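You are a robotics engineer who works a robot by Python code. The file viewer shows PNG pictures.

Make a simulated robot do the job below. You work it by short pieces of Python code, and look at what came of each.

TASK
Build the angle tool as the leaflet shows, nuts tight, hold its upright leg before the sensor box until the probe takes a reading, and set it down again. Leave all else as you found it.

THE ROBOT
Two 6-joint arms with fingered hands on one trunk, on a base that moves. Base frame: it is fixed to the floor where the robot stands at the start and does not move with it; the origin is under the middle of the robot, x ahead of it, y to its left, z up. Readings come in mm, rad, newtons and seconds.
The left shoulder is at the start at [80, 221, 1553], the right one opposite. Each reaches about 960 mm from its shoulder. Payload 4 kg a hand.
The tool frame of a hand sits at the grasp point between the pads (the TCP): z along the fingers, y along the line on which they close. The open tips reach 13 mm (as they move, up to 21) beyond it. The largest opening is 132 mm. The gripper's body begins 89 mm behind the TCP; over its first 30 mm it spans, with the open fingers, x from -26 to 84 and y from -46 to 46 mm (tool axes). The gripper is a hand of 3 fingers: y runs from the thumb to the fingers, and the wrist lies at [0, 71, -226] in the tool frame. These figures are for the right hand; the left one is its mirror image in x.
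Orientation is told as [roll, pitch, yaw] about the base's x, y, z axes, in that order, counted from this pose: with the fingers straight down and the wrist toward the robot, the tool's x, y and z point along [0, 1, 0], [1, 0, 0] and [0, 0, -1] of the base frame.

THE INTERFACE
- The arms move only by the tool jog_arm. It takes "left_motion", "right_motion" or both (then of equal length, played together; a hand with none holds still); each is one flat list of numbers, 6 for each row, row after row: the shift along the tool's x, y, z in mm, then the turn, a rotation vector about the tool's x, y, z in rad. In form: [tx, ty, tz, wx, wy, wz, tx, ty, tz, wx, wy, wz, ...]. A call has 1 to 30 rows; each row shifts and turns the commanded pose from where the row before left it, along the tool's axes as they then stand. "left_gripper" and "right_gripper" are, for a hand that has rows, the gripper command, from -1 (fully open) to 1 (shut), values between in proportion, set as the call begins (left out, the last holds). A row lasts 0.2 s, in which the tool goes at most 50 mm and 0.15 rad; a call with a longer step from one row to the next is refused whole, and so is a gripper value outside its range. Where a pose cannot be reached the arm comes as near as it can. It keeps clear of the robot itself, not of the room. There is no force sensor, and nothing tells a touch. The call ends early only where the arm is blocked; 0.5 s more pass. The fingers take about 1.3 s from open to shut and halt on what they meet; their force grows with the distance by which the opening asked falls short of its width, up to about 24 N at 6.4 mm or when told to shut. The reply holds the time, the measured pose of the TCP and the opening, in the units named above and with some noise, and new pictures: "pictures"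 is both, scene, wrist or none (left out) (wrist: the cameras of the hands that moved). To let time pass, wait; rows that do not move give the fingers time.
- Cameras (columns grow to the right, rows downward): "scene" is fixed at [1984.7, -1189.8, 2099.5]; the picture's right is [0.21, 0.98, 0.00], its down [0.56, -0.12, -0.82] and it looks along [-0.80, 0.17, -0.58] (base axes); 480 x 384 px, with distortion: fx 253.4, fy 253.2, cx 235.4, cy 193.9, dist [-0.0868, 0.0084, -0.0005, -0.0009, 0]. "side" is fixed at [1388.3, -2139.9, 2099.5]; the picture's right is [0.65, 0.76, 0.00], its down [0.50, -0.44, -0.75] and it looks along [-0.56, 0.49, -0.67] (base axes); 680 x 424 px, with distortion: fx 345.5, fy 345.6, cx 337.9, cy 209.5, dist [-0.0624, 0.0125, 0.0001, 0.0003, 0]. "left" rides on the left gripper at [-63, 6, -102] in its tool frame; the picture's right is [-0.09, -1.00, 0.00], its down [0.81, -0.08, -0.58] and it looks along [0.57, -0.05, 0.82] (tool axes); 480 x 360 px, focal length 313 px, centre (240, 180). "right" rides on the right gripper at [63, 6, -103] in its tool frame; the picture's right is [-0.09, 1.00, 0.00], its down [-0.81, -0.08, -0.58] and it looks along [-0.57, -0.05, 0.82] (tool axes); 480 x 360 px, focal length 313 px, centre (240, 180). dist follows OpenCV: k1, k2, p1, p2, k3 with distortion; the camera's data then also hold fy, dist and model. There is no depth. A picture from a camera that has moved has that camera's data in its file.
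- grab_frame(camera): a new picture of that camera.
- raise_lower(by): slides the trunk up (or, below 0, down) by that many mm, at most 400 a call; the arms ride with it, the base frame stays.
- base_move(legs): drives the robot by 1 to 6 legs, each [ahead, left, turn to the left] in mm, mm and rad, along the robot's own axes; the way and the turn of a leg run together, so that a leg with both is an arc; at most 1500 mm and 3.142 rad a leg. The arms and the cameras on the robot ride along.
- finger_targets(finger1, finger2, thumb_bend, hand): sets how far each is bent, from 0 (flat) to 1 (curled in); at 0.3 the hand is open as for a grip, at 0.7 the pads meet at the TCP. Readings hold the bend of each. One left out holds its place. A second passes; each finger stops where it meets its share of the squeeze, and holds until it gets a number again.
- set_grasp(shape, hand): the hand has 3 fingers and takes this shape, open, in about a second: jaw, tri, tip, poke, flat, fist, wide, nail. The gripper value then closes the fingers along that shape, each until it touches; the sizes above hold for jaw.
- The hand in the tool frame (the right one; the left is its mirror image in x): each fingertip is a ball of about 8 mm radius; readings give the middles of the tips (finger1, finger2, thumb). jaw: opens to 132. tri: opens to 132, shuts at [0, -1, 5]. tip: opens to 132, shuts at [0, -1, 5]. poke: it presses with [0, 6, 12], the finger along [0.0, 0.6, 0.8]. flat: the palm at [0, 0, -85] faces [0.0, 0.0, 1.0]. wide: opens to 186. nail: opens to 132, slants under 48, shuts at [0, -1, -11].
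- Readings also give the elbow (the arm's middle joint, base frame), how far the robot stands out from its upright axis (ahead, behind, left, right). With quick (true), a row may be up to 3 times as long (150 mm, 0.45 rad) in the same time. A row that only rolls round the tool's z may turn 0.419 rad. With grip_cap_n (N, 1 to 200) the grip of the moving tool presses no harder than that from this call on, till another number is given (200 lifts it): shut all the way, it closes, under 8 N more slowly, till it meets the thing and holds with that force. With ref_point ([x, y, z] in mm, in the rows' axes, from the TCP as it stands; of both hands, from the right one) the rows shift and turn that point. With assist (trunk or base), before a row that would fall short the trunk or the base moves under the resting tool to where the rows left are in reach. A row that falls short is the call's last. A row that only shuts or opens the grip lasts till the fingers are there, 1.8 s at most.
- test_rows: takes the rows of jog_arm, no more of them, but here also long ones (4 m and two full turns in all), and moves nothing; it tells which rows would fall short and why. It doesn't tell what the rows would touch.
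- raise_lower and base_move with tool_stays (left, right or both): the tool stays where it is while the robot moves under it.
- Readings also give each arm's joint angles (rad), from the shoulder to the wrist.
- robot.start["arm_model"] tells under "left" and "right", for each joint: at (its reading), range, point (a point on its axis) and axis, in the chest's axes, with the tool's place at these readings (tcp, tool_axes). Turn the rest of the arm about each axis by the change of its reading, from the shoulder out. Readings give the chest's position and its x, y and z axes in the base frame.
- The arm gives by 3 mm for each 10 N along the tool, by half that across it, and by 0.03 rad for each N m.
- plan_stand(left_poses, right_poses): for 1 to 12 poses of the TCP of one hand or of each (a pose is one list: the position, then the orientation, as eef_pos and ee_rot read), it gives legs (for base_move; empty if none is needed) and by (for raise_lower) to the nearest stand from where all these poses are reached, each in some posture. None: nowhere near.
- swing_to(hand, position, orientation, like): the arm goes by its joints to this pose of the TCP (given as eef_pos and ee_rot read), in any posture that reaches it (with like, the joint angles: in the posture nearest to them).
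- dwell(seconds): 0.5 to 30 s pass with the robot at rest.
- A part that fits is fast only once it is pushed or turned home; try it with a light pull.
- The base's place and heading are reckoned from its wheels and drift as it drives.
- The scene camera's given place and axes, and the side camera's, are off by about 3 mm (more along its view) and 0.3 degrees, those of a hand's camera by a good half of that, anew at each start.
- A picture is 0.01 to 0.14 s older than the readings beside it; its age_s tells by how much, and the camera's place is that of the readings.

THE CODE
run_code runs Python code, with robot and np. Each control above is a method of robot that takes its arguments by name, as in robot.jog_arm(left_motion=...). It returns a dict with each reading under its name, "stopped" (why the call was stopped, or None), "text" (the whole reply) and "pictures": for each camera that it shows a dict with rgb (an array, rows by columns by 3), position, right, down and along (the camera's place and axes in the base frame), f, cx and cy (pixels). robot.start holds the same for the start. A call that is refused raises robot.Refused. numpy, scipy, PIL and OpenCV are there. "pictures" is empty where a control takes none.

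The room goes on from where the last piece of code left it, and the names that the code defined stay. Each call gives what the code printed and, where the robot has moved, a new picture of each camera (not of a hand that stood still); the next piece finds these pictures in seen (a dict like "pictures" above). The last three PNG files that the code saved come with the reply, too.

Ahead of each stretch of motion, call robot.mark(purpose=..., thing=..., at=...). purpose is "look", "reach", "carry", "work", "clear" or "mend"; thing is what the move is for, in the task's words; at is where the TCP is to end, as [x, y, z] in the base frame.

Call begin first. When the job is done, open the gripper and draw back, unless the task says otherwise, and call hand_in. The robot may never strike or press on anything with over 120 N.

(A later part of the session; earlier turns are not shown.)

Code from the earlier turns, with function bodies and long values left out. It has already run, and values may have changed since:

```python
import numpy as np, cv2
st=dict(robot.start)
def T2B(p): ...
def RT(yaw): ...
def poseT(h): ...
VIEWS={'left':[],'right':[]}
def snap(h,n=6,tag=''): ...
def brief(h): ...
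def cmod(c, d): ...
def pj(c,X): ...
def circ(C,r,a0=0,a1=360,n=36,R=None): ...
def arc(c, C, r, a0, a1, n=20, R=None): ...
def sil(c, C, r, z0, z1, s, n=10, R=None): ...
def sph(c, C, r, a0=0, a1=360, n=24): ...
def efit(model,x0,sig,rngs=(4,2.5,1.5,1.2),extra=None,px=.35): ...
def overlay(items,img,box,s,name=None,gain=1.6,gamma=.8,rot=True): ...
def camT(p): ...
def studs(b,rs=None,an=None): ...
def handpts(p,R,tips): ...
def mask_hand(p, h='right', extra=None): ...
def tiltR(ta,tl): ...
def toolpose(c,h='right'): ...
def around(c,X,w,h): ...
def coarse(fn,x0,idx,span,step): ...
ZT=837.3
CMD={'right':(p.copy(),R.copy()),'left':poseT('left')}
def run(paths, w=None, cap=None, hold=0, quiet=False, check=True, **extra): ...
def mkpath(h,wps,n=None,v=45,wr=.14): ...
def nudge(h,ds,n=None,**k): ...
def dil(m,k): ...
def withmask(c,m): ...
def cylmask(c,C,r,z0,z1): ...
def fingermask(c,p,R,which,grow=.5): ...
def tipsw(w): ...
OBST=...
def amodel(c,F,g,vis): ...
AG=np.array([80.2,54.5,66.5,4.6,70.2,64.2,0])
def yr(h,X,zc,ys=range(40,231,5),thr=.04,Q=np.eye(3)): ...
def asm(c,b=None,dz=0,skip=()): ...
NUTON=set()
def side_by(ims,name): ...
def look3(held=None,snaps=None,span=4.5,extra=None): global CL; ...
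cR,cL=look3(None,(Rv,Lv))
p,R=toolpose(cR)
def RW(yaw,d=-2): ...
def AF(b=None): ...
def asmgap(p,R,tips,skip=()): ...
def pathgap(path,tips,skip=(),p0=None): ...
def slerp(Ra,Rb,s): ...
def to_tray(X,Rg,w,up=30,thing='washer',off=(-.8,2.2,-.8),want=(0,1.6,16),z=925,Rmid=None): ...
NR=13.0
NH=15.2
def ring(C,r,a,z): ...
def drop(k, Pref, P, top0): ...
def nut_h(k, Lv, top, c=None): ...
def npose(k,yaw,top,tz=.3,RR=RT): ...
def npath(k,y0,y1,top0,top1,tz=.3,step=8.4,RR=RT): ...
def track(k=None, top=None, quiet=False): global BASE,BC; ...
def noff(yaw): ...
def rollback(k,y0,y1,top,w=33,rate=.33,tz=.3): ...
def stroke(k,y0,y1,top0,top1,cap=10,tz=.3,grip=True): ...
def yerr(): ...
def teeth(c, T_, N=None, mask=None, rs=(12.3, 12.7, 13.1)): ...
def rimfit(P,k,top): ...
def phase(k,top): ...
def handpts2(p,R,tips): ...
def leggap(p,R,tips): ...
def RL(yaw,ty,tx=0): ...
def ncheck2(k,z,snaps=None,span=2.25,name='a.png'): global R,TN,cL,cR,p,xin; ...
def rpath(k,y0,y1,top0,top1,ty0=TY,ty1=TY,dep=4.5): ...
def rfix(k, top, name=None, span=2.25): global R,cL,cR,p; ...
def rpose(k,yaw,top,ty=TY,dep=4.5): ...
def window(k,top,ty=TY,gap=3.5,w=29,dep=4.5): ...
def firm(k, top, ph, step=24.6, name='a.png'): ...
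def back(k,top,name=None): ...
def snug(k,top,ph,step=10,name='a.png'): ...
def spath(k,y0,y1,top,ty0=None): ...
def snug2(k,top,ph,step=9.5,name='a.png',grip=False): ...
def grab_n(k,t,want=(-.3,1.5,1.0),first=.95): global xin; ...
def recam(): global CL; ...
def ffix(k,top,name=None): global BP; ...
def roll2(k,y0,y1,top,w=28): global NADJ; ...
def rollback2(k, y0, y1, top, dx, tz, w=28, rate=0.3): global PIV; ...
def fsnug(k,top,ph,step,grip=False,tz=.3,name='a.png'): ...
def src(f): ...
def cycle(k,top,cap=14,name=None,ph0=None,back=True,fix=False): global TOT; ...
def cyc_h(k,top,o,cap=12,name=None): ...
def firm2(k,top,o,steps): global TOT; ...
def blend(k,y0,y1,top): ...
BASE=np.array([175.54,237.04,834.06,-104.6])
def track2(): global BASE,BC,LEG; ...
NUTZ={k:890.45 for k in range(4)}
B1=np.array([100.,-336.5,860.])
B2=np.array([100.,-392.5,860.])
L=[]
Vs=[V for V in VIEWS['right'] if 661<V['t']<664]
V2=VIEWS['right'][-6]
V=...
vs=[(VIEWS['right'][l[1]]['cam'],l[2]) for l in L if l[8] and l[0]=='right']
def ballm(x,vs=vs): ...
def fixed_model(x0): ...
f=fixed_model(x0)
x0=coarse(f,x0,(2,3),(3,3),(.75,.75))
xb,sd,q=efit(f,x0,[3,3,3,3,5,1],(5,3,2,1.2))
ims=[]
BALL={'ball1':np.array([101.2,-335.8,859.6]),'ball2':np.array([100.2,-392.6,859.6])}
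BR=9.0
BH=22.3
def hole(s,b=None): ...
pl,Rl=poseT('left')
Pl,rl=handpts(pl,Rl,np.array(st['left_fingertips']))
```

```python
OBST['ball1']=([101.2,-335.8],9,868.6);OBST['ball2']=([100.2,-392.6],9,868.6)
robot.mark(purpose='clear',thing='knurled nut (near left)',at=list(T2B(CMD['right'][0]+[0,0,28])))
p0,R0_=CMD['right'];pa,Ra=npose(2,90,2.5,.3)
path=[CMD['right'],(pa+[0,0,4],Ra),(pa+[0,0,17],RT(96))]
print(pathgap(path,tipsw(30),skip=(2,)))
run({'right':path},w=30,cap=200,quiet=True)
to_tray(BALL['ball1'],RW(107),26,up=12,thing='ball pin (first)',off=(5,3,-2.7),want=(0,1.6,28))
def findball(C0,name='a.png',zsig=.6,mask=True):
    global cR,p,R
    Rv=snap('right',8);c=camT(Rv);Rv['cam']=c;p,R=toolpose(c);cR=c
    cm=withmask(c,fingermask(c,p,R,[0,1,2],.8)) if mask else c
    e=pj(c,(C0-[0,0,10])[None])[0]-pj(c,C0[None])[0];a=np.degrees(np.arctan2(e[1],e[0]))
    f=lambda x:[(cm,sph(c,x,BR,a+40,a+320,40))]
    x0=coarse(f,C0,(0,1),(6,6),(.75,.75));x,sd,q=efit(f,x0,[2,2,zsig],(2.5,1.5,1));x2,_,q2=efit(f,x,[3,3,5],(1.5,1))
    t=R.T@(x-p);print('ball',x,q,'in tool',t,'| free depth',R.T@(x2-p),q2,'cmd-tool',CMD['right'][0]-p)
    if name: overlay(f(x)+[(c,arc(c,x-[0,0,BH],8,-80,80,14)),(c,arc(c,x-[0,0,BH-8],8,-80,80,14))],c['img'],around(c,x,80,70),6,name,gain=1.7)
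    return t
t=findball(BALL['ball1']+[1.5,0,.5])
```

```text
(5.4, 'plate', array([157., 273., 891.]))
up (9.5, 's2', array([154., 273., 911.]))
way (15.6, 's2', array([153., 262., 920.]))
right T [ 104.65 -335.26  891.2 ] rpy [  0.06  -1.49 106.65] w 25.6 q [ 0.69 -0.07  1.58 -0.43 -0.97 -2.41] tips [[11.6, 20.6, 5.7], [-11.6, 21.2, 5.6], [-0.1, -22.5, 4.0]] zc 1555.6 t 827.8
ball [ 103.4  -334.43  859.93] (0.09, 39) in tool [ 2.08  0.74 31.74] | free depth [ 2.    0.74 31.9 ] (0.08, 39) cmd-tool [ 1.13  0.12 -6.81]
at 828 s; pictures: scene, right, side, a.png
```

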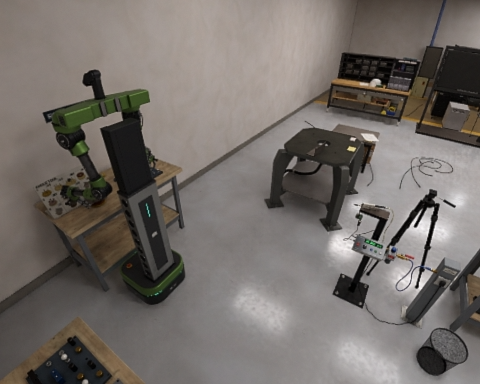

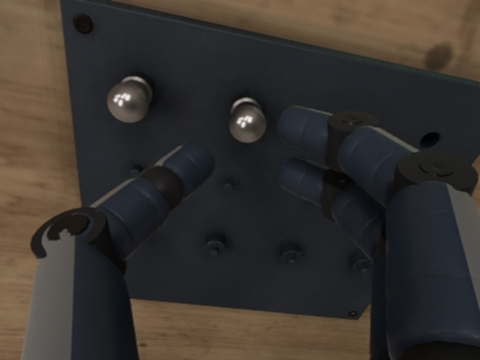

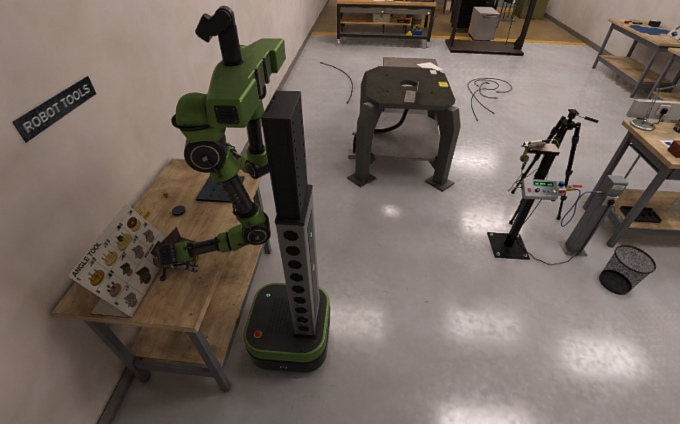

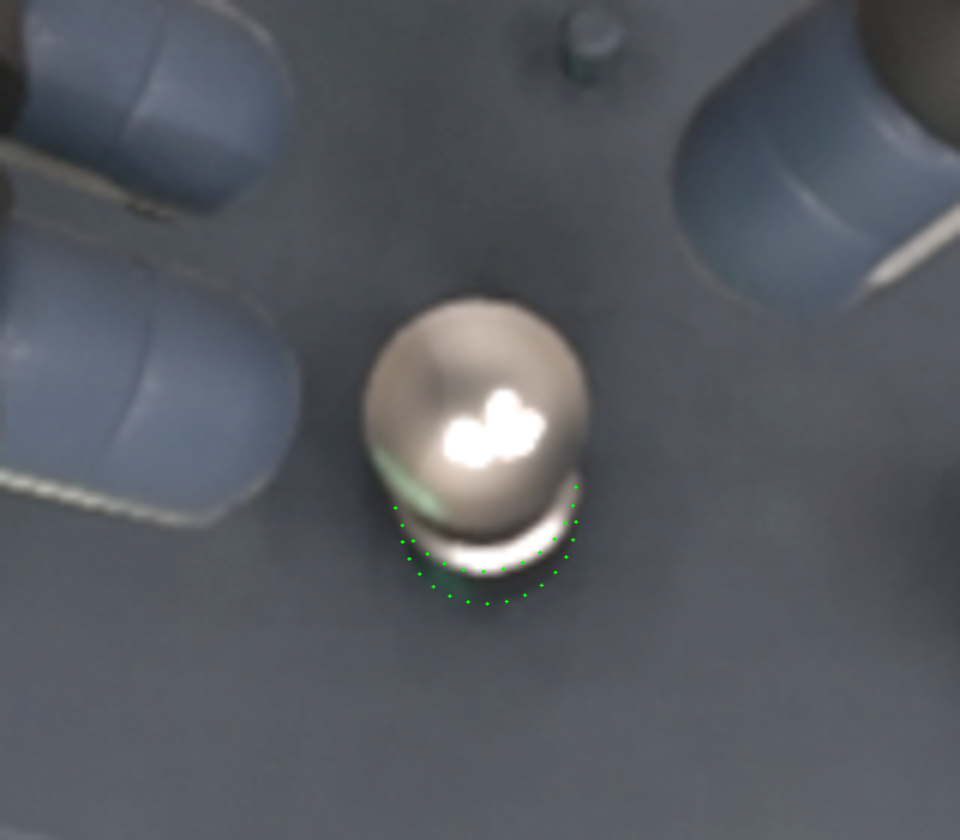

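```python
want=np.array([-.1,1.9,4.7])
def down_ball(t,want):
    d=R@(t-want-[0,0,10]);d[:2]*=.95;nudge('right',[d*[.7,.7,.3],d],n=[1,1],quiet=True)
    p_,R_=poseT('right');t=findball(p_+R_@(want+[0,0,10]),name=None)
    d=R@(t-want);d[:2]*=.8;nudge('right',[d],n=[2],quiet=True)
    p_,R_=poseT('right');return findball(p_+R_@want,zsig=1.5)
t=down_ball(t,want);brief('right')
```

```text
ball [ 103.27 -334.56  860.02] (0.1, 40) in tool [ 0.28  1.29 14.1 ] | free depth [ 0.8   1.29 13.27] (0.09, 40) cmd-tool [ 1.16 -0.36 -6.31]
ball [ 102.72 -334.53  860.17] (0.06, 37) in tool [-0.55  2.    5.45] | free depth [-0.54  2.    5.44] (0.06, 37) cmd-tool [ 2.15 -0.06 -7.21]
right T [ 102.55 -336.57  864.7 ] rpy [  0.06  -1.6  106.65] w 25.6 q [ 0.7  -0.06  1.49 -0.45 -0.9  -2.38] tips [[11.6, 20.6, 5.7], [-11.6, 21.2, 5.6], [-0.1, -22.5, 4.0]] zc 1555.6 t 829.6
at 830 s; pictures: scene, right, side, a.png
```

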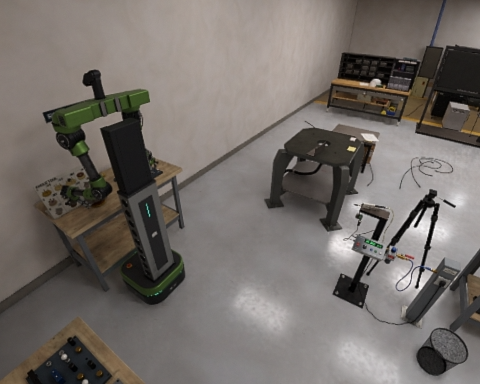

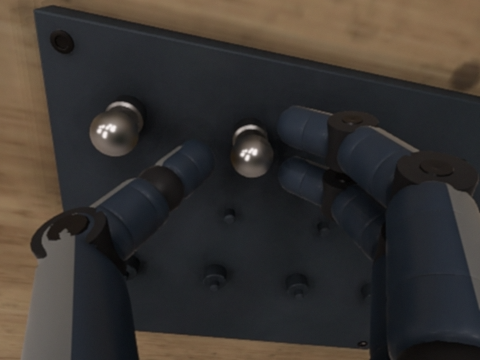

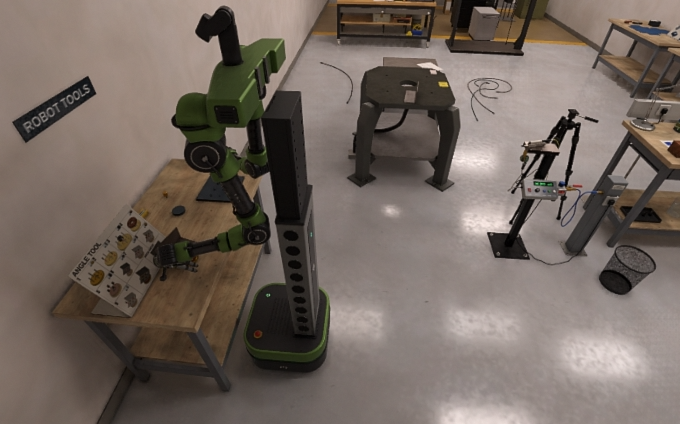

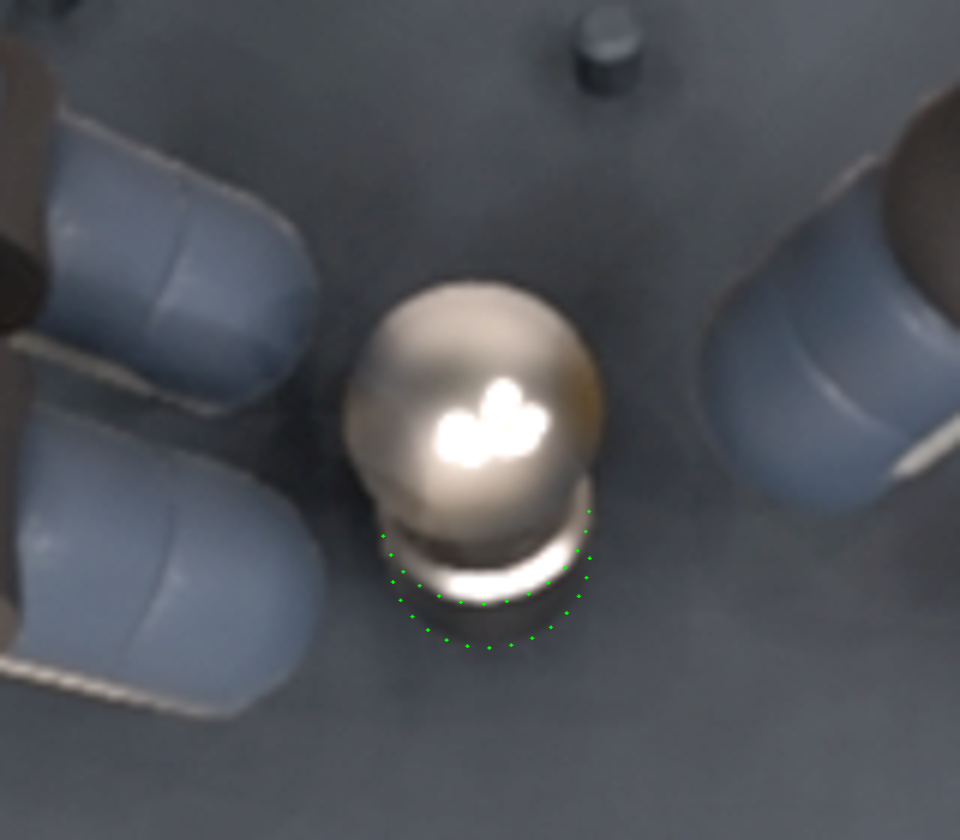

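```python
nudge('right',[[0,0,0]],n=[1],w=0,cap=8,hold=1)
def inhand_b(t0,name='b.png',tilt0=(0,0),box=(70,62)):
    global cR,p,R
    Rv=snap('right',8);c=camT(Rv);Rv['cam']=c;p,R=toolpose(c);cR=c;cm=withmask(c,fingermask(c,p,R,[0,1,2],.3))
    def f(x):
        C=p+R@x[:3];Rr=tiltR(x[3],x[4]);e=pj(c,(C-[0,0,10])[None])[0]-pj(c,C[None])[0];a=np.degrees(np.arctan2(e[1],e[0]))
        return [(cm,sph(c,C,BR,a+45,a+315,40)),(cm,arc(c,C-Rr@[0,0,BH-8],8,-60,60,14,Rr)),(cm,arc(c,C-Rr@[0,0,BH],8,-60,60,14,Rr))]
    x0=np.r_[t0,tilt0];x0=coarse(f,x0,(0,1),(2.25,2.25),(.75,.75));x,sd,q=efit(f,x0,[1.5,1.5,.7,3,3],(2,1.5,1));print('ball in tool',x[:3],'tilt',x[3:],sd[3:],q)
    overlay(f(x),c['img'],around(c,p+R@x[:3]-[0,0,8],*box),7,name,gain=2.2);return x
xb=inhand_b(t,'a.png')
if abs(xb[0])<2 and abs(xb[1]-2)<3:
    robot.mark(purpose='carry',thing='ball pin (first)',at=list(T2B(hole(-1)+[0,0,BH+4])))
    nudge('right',[[0,0,7],[0,0,14],[0,0,32]],n=[1,1,1],quiet=True)
    xb=inhand_b(xb[:3],tilt0=xb[3:]);brief('right')
```

```text
right T [ 102.48 -336.64  864.7 ] rpy [ -0.06  -1.49 106.54] w 7.8 q [ 0.7  -0.06  1.49 -0.45 -0.9  -2.37] tips [[11.7, 10.8, 5.5], [-12.4, 12.9, 6.6], [-0.2, -12.3, 4.4]] zc 1555.6 t 830.9
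ball in tool [-0.55  1.78  5.45] tilt [-1.14  0.61] [0.72 0.69] (0.12, 29)
ball in tool [-0.59  2.07  5.71] tilt [-0.26  1.52] [0.66 0.54] (0.14, 30)
right T [ 103.45 -335.21  895.2 ] rpy [  0.06  -1.66 106.6 ] w 7.5 q [ 0.7  -0.07  1.6  -0.42 -0.98 -2.42] tips [[11.7, 10.8, 5.5], [-12.4, 12.9, 6.6], [-0.2, -12.3, 4.4]] zc 1555.6 t 832.1
at 832 s; pictures: scene, right, side, a.png, b.png
```

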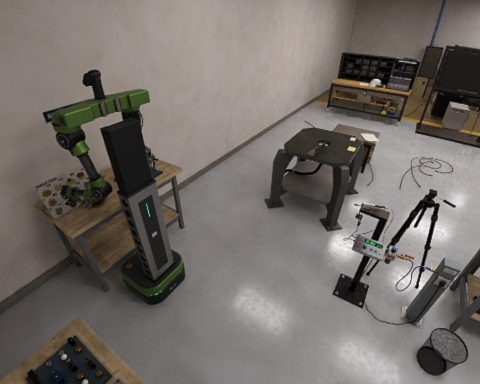

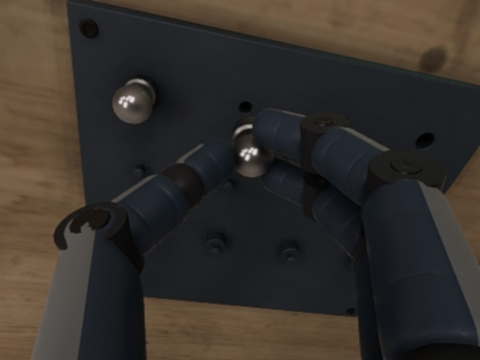

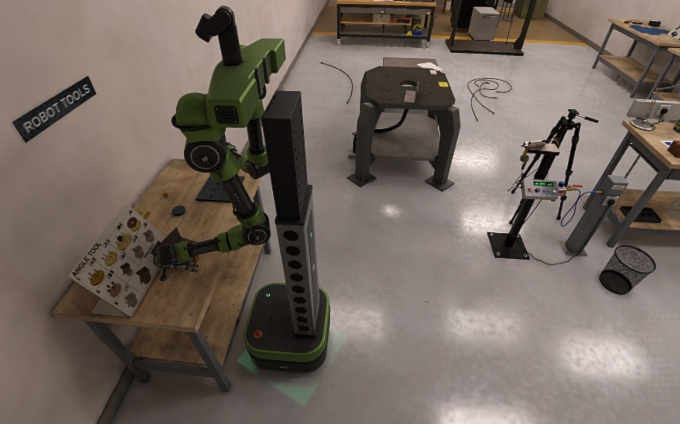

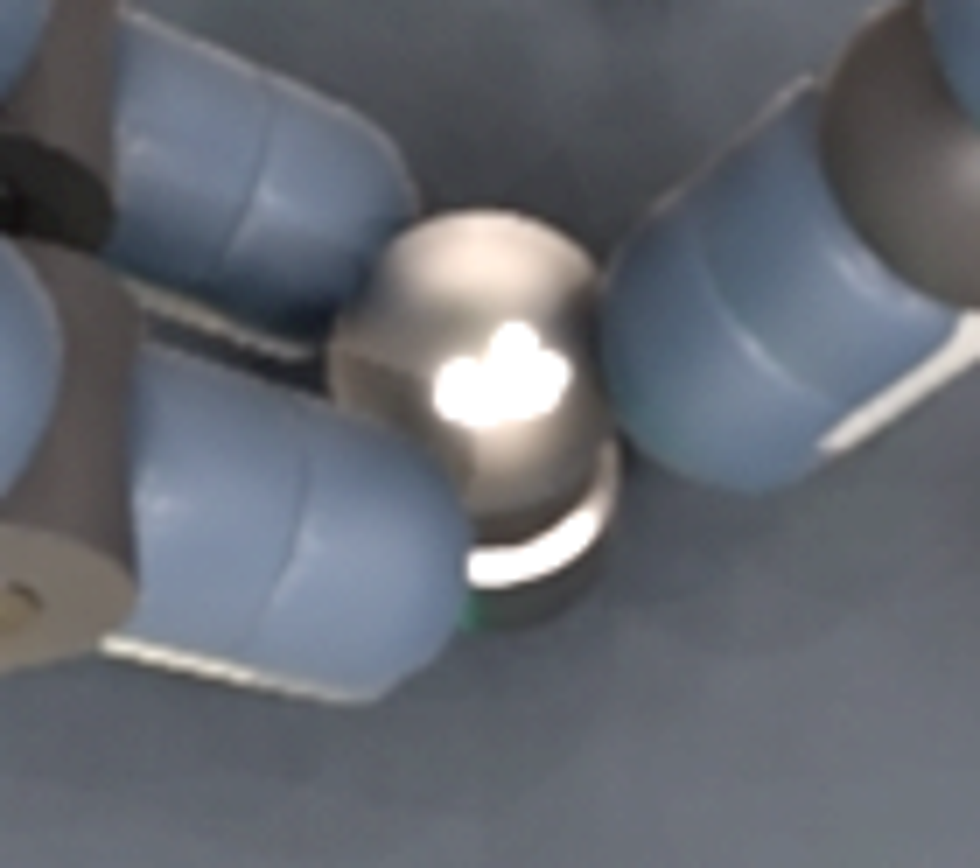

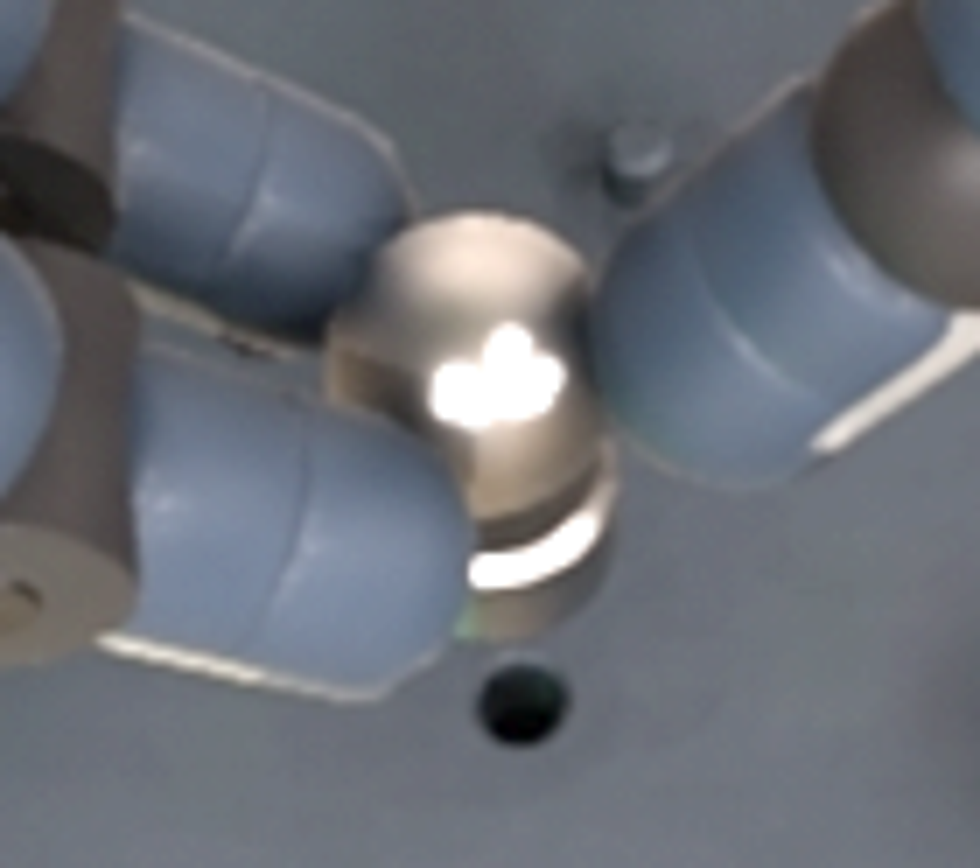

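```python
OBST.pop('ball1');track2();print(BASE)
def carry_pin(s_,Rg,tb,hgt=17,off=(-2,3.6,.6),z=924,left=None):
    H_=hole(s_);tg=H_+[0,0,BH+hgt]-Rg@tb+off;p0,R0_=CMD['right'];u=AF()[1][:,1];z=max(z,tg[2]+6)
    e0=np.r_[(hole(-1)-u*60-Rg@tb+off)[:2],z];d=(e0-p0)*[1,1,0];L_=np.linalg.norm(d)
    wps=[(p0+d/L_*45+[0,0,(z-p0[2])*.6],slerp(R0_,Rg,.1)),(e0,slerp(R0_,Rg,.85)),(np.r_[(tg-u*14)[:2],z-2],Rg),(tg,Rg)]
    path=mkpath('right',wps,v=45,wr=.14);g=pathgap(path,np.array(st['right_fingertips']));print('way',g);assert g[0]>3
    P_={'right':path}
    if left is not None: P_['left']=mkpath('left',[left],n=[6])+[left]*(len(path)-6)
    run(P_)
carry_pin(-1,RW(108),xb[:3])
print(track2())
def pinmask(c,C): return dil(cylmask(c,C+[0,0,9],9,-42,0),4)
p,R=poseT('right');C=p+R@xb[:3]
cR,cL=look3(None,extra=lambda c:pinmask(c,C));p,R=toolpose(cR);C=p+R@xb[:3];print('ball - hole',C-hole(-1),'cmd-tool',CMD['right'][0]-p)
def pinm(c,C,Rr=np.eye(3),SL=8):
    return [(c,sph(c,C,BR,n=24)),(c,arc(c,C-Rr@[0,0,BH],8,-90,90,10,Rr)),(c,arc(c,C-Rr@[0,0,BH-8],8,-90,90,10,Rr)),(c,sil(c,C,3,-BH-SL,-BH-1,1,5,Rr)),(c,sil(c,C,3,-BH-SL,-BH-1,-1,5,Rr))]
it=pinm(cR,C)+pinm(cL,C)+asm(cR)+asm(cL)
side_by([overlay(it,cR['img'],around(cR,C-[0,0,15],70,60),7,gain=1.9),overlay(it,cL['img'],around(cL,C-[0,0,20],36,36),12,gain=1.5,gamma=.75)],'a.png')
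```

```text
[ 175.57  238.04  834.06 -105.17]
way (17.6, 's0', array([157., 177., 917.]))
right T [157.78 175.23 917.5 ] rpy [  0.11  -1.26 107.4 ] w 6.4 q [-0.73  0.14  1.41 -0.63 -1.81 -1.22] tips [[11.7, 10.8, 5.5], [-12.4, 12.9, 6.6], [-0.2, -12.3, 4.4]] zc 1554.6 t 836.4
[0.1 0.1 0.  0. ]
locate [-2.34 -2.17 -0.89 -4.64 -0.36  0.25] (0.17, 79)
locate [ 0.07  0.41 -0.25 -2.21 -0.94 -0.23] (0.27, 162)
ball - hole [-2.38 -0.54 39.26] cmd-tool [0.38 4.07 0.61]
at 836 s; pictures: scene, right, side, a.png
```

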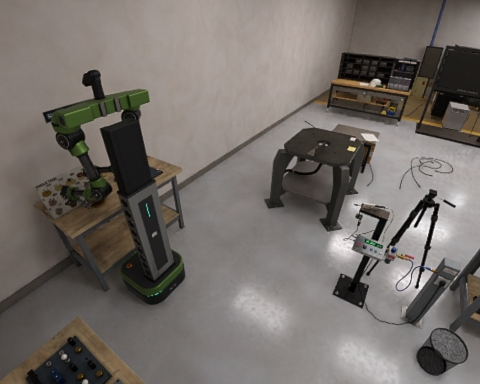

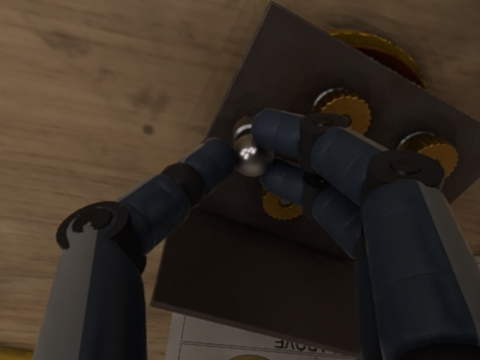

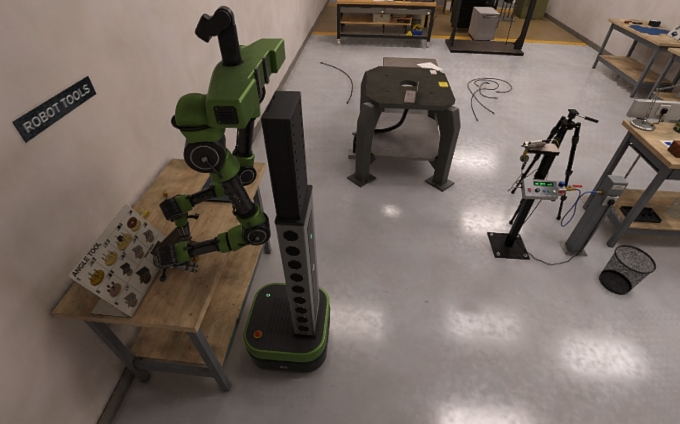

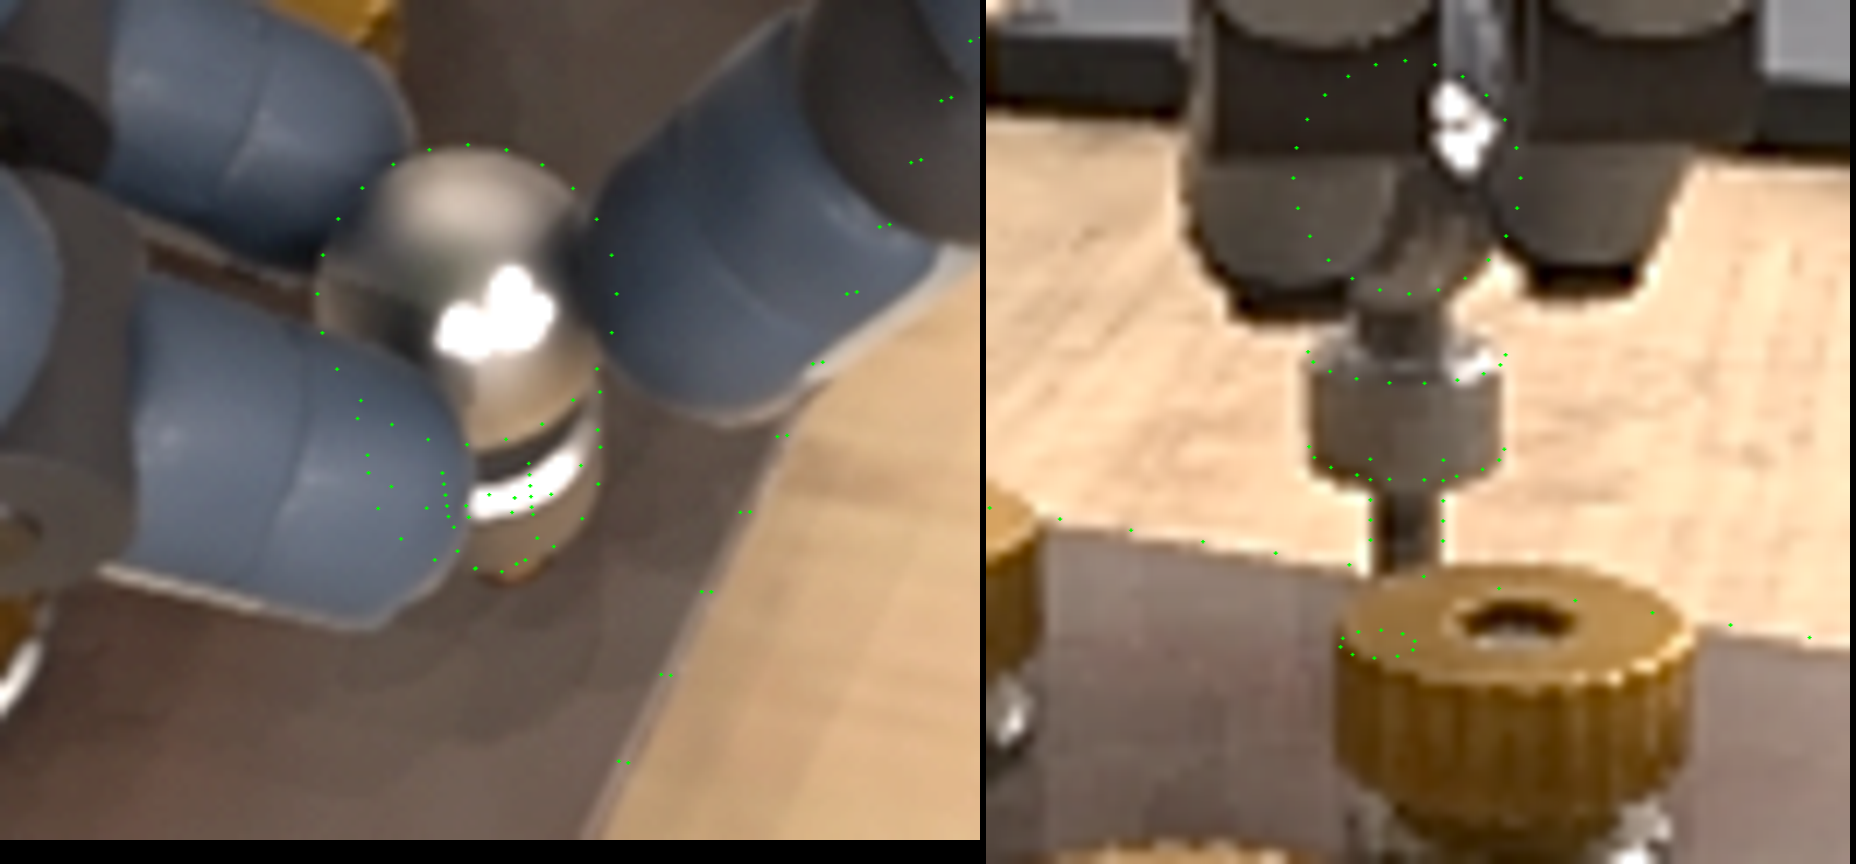

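```python
SL=10.
def pinfit(C0,tilt0=(0,0),s_=-1,name='a.png',snaps=None,lmask=None,low=0):
    global cR,cL,p,R,PC,PT
    cR,cL=look3(None,snaps=snaps,extra=lambda c:pinmask(c,C0),span=3);p,R=toolpose(cR)
    a=withmask(cR,fingermask(cR,p,R,[0,1,2],.3));m=fingermask(cL,p,R,[0,1,2],1.5)
    for j in NUTON:
        S_=np.r_[studs(BASE)[j][:2],NUTZ[j]]
        if np.linalg.norm(S_-cL['o'])<np.linalg.norm(C0-cL['o']): m=m|dil(cylmask(cL,S_,NR,-NH,0),1)
    b=withmask(cL,m)
    def f(x):
        C=x[:3];Rr=tiltR(x[3],x[4]);e=pj(a,(C-[0,0,10])[None])[0]-pj(a,C[None])[0];an=np.degrees(np.arctan2(e[1],e[0]))
        o=[(a,sph(a,C,BR,an+45,an+315,40)),(a,arc(a,C-Rr@[0,0,BH-8],8,-60,60,14,Rr)),(a,arc(a,C-Rr@[0,0,BH],8,-60,60,14,Rr))]
        for s in(1,-1):
            o+=[(b,sil(b,C,8,-BH+1,-BH+7,s,7,Rr)),(b,sil(b,C,3.5,-13,-10,s,3,Rr))]
            if low<6: o+=[(b,sil(b,C,2.9,-BH-SL+1.5+low,-BH-2.5,s,6,Rr))]
        o+=[(b,arc(b,C-Rr@[0,0,BH],7.8,25,65,5,Rr)),(b,arc(b,C-Rr@[0,0,BH],7.8,-65,-25,5,Rr)),(b,sph(b,C,BR,215,325,8))]
        return o
    x0=np.r_[p+R@xb[:3],tilt0];x,sd,q=efit(f,x0,[1.5,1.5,1,3,3],(2,1.5,1));PC,PT=x[:3],x[3:];Rr=tiltR(x[3],x[4])
    tip=PC-Rr@[0,0,BH+SL];col=PC-Rr@[0,0,BH]
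    print('ball in tool',R.T@(PC-p),'tilt',PT,sd[3:],q,'| collar foot - hole',col-hole(s_),'tip - hole',tip-hole(s_),'cmd-tool',CMD['right'][0]-p)
    it=f(x);it=[(cR if c is a else cL,X) for c,X in it]+asm(cR)+asm(cL)
    side_by([overlay(it,cR['img'],around(cR,PC-[0,0,15],70,60),7,gain=2.1),overlay(it,cL['img'],around(cL,PC-[0,0,17],*((36,36) if s_<0 else (72,72))),12 if s_<0 else 6,gain=1.5,gamma=.75)],name)
    return tip-hole(s_),col-hole(s_)
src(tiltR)
e,ec=pinfit(C,xb[3:])
```

```text
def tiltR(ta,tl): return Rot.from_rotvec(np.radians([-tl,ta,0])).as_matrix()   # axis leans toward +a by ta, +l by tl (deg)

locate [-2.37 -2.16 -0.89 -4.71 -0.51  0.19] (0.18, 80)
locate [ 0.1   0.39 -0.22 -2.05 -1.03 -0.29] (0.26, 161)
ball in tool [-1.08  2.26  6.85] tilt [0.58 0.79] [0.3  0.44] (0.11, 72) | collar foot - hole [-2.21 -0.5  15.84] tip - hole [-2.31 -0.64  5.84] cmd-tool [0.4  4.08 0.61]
at 836 s; pictures: a.png
```

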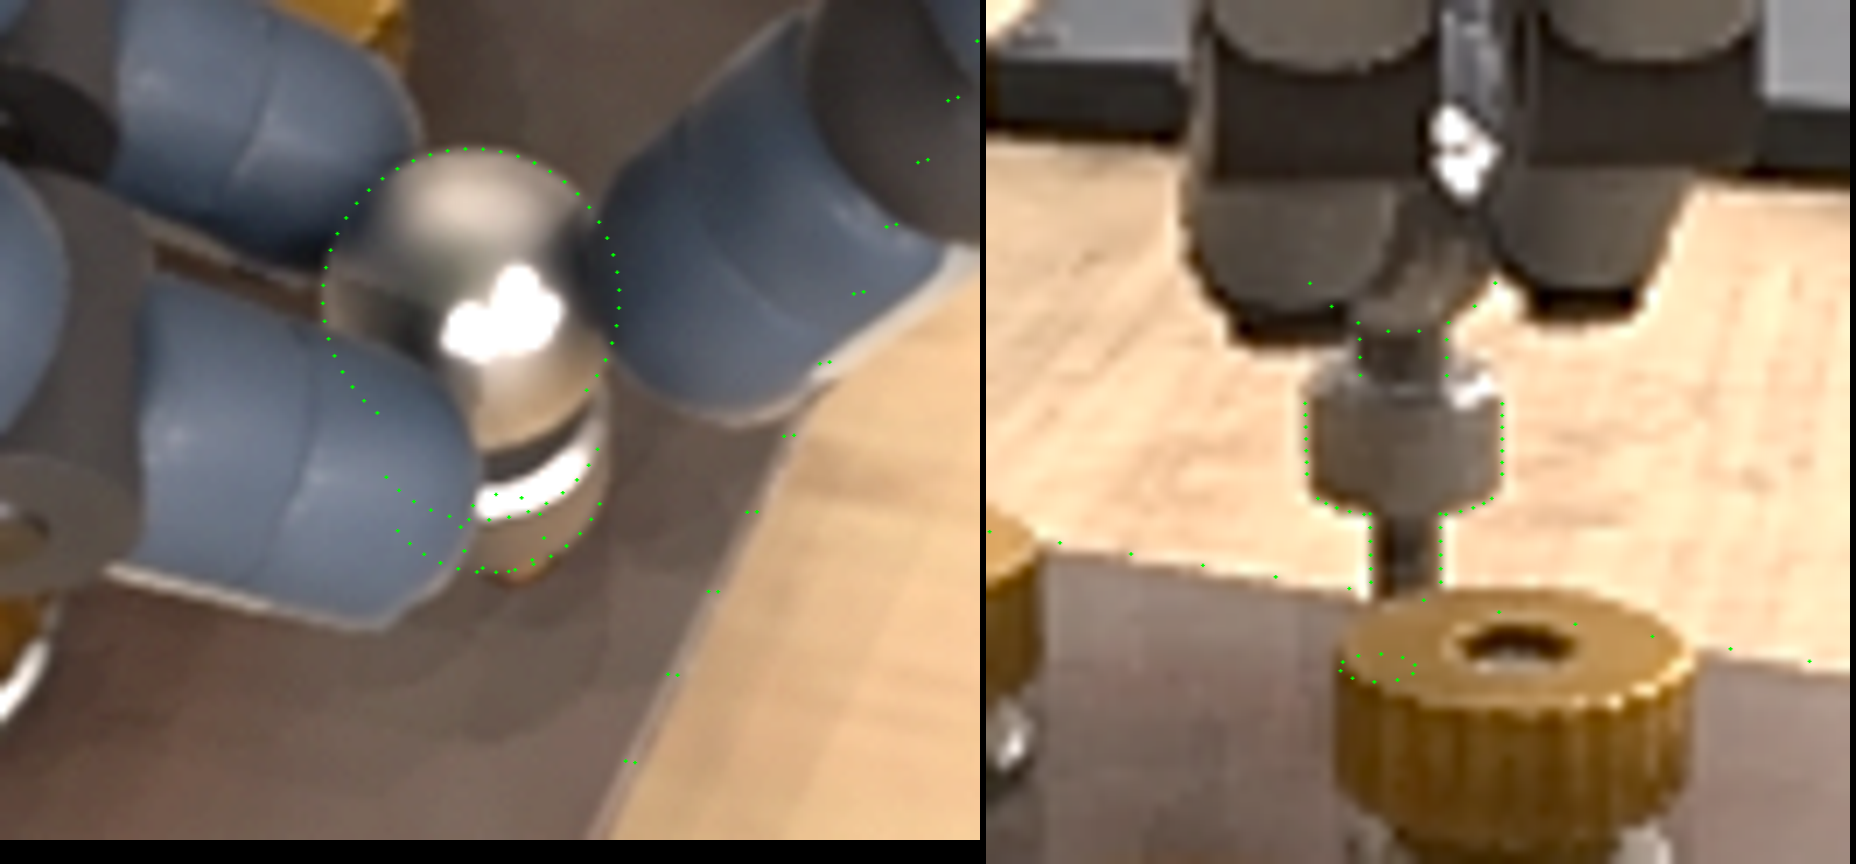

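```python
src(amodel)
ims=[];res=[]
C_,Rr_=AF()
for i in range(len(VIEWS['right'])-1,len(VIEWS['right'])-60,-1):
    V=VIEWS['right'][i]
    if not(808<V['t']<822) : continue
    c0=V.get('cam') or camT(V)
    m=dil(mask_hand(V),1)
    for j in NUTON: m=m|dil(cylmask(c0,np.r_[studs(BASE)[j][:2],NUTZ[j]],NR,-NH,1),6)
    cm=withmask(c0,m);it=asm(cm);f=lambda d:[(cmod(cm,d),X) for _,X in it]
    d=coarse(f,np.zeros(6),(0,1),(3.4,3.4),(.85,.85));d,sd,q=efit(f,d,(3,3,2,12,12,20),(2.5,1.5,1));c=cmod(c0,d)
    for s_ in(-1,1):
        u,v=pj(c,hole(s_)[None])[0]
        if 12<u<468 and 12<v<348 and not m[int(v),int(u)]:
            g=lambda x:[(c,circ(hole(s_)+Rr_@[x[0],x[1],0],x[2],n=20))]
            x,sd,q2=efit(g,[0,0,3.1],[1,1,.3],(2,1.5,1));print(round(V['t'],1),s_,x,q2,q)
            if len(ims)<8: ims.append(overlay(g([0,0,3.1]),V,(u-15,v-15,u+15,v+15),8,gain=2.2))
side_by(ims,'a.png')
```

```text
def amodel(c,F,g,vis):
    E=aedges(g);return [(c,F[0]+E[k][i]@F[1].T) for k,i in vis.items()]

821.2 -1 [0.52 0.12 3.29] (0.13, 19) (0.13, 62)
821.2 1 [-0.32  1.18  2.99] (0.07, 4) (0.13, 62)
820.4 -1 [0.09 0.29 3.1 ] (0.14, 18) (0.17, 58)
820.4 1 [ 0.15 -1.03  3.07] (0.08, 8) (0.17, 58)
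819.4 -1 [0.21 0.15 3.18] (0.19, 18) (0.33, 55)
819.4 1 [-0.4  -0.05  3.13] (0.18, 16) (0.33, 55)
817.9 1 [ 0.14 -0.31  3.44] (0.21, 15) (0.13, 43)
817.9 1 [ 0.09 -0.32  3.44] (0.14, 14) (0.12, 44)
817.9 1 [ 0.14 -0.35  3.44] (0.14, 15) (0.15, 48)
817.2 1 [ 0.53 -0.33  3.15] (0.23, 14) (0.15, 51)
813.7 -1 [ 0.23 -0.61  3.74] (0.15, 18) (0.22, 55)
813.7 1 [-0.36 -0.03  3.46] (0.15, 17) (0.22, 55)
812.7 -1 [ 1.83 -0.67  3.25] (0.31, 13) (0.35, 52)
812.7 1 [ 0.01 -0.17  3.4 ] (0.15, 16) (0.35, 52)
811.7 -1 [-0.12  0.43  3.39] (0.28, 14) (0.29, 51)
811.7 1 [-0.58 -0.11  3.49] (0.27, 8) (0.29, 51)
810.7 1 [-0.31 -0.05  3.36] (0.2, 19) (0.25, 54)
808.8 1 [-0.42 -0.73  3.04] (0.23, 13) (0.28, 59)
at 836 s; pictures: a.png
```

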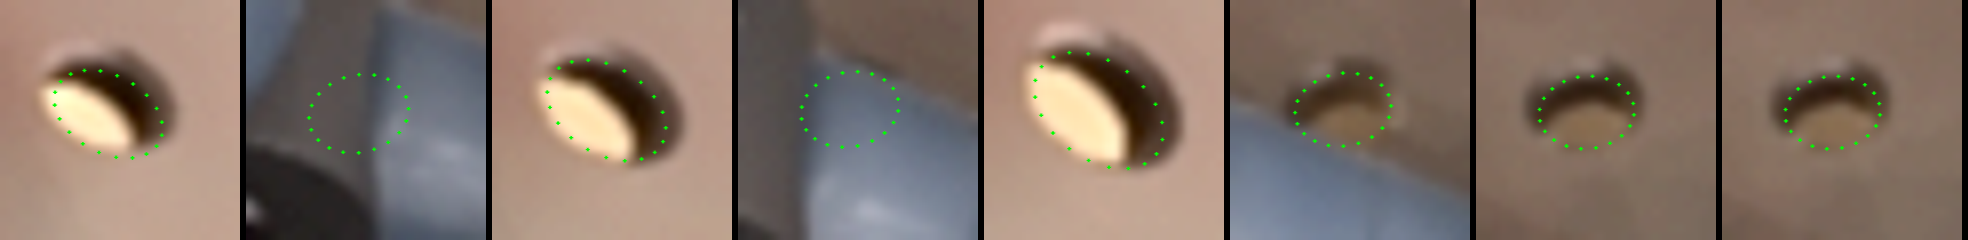

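```python
xb[:3]=R.T@(PC-p)
nudge('right',[[2.2,.55,-2.8]],n=[1],quiet=True)
e,ec=pinfit(PC+[2.2,.55,-2.8],PT,low=3);brief('right')
```

```text
locate [-2.66 -1.17  0.03 -5.53 -1.85  0.72] (0.19, 73)
locate [ 0.16  0.34 -0.2  -1.83 -1.19 -0.5 ] (0.25, 161)
ball in tool [-1.09  2.23  6.85] tilt [0.53 0.67] [0.31 0.47] (0.15, 73) | collar foot - hole [ 0.84  0.14 13.58] tip - hole [0.74 0.02 3.58] cmd-tool [-0.39  4.    0.06]
right T [160.82 175.06 913.8 ] rpy [  0.11  -1.26 107.4 ] w 6.4 q [-0.72  0.15  1.4  -0.63 -1.8  -1.22] tips [[11.7, 10.8, 5.5], [-12.4, 12.9, 6.6], [-0.2, -12.3, 4.4]] zc 1554.6 t 837.1
at 837 s; pictures: scene, side, a.png
```

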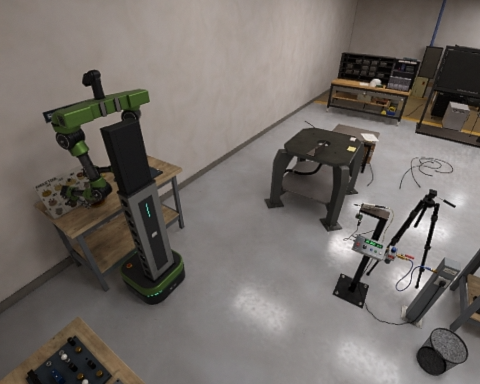

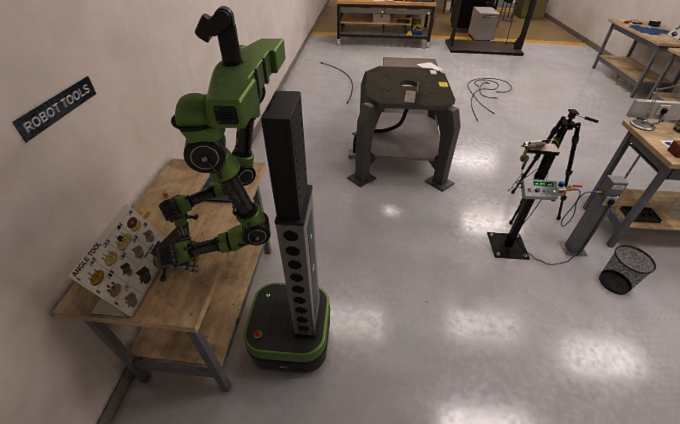

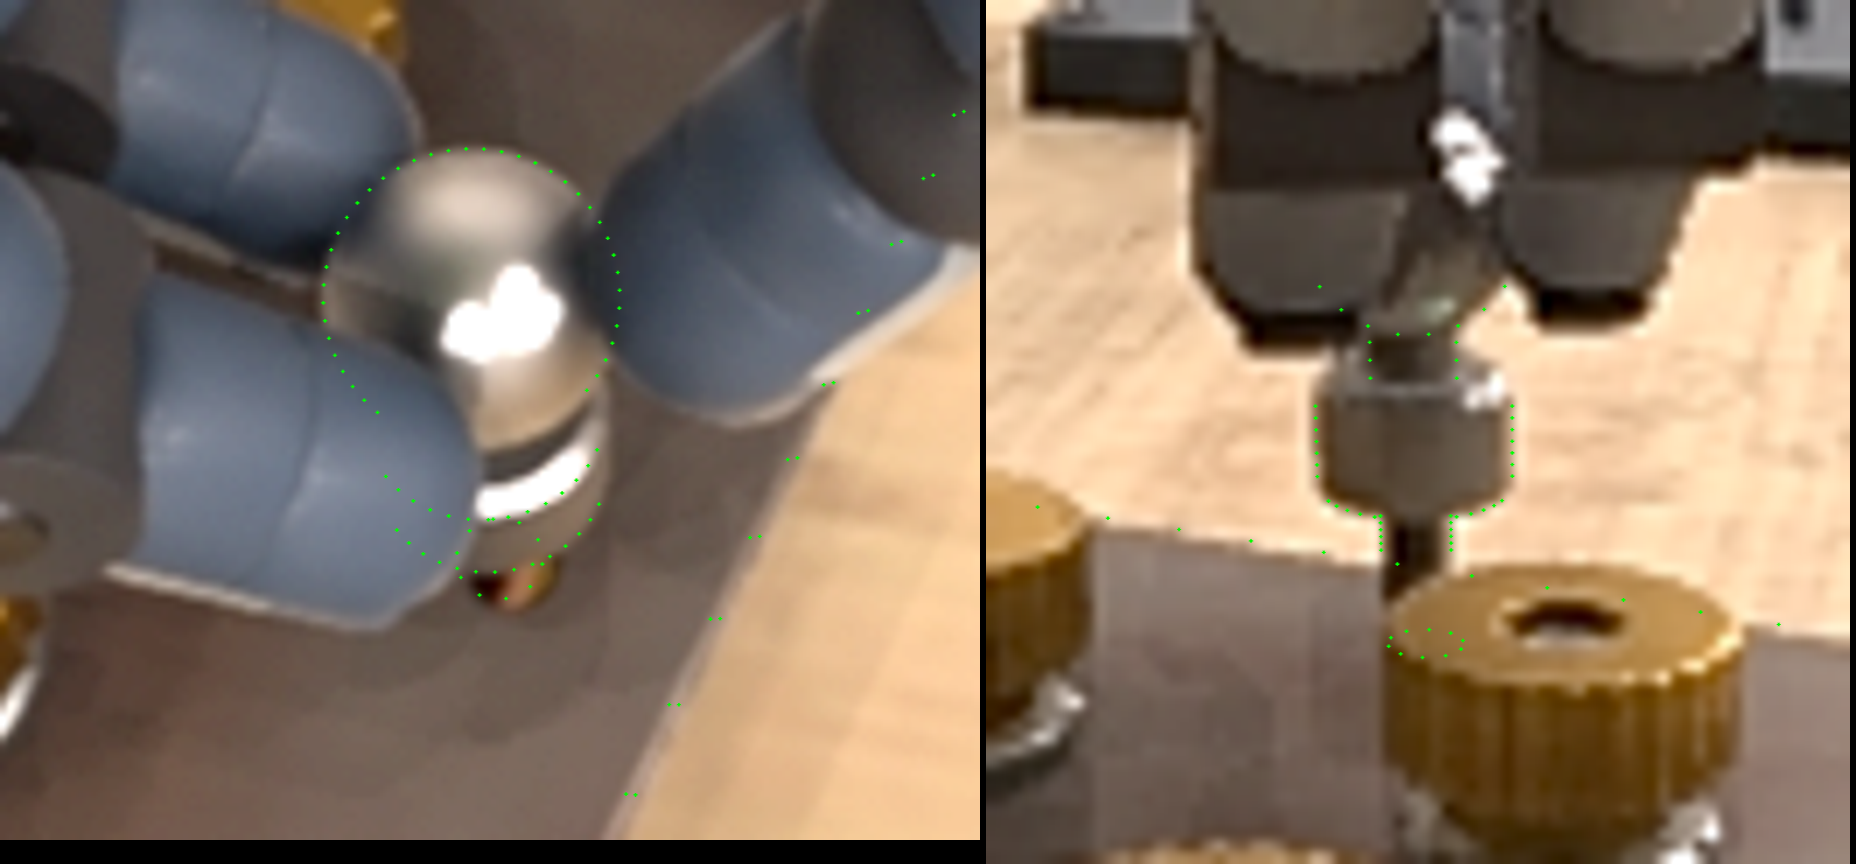

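```python
nudge('right',[[-.7,-.9,-2.0]],n=[1],quiet=True)
e,ec=pinfit(PC+[-.7,-.9,-2.0],PT,low=5);brief('right')
```

```text
locate [-1.9  -1.7  -0.83 -4.02 -0.86 -0.38] (0.18, 73)
locate [ 0.09  0.45 -0.06 -1.73 -1.44 -0.89] (0.26, 163)
ball in tool [-0.92  2.16  6.71] tilt [0.61 0.23] [0.33 0.51] (0.12, 67) | collar foot - hole [-0.37 -0.67 11.34] tip - hole [-0.48 -0.71  1.34] cmd-tool [-0.08  3.97  0.44]
right T [159.27 174.47 912.1 ] rpy [  0.11  -1.26 107.4 ] w 6.4 q [-0.72  0.14  1.39 -0.63 -1.8  -1.22] tips [[11.7, 10.8, 5.5], [-12.4, 12.9, 6.6], [-0.2, -12.3, 4.4]] zc 1554.6 t 837.8
at 838 s; pictures: scene, side, a.png
```

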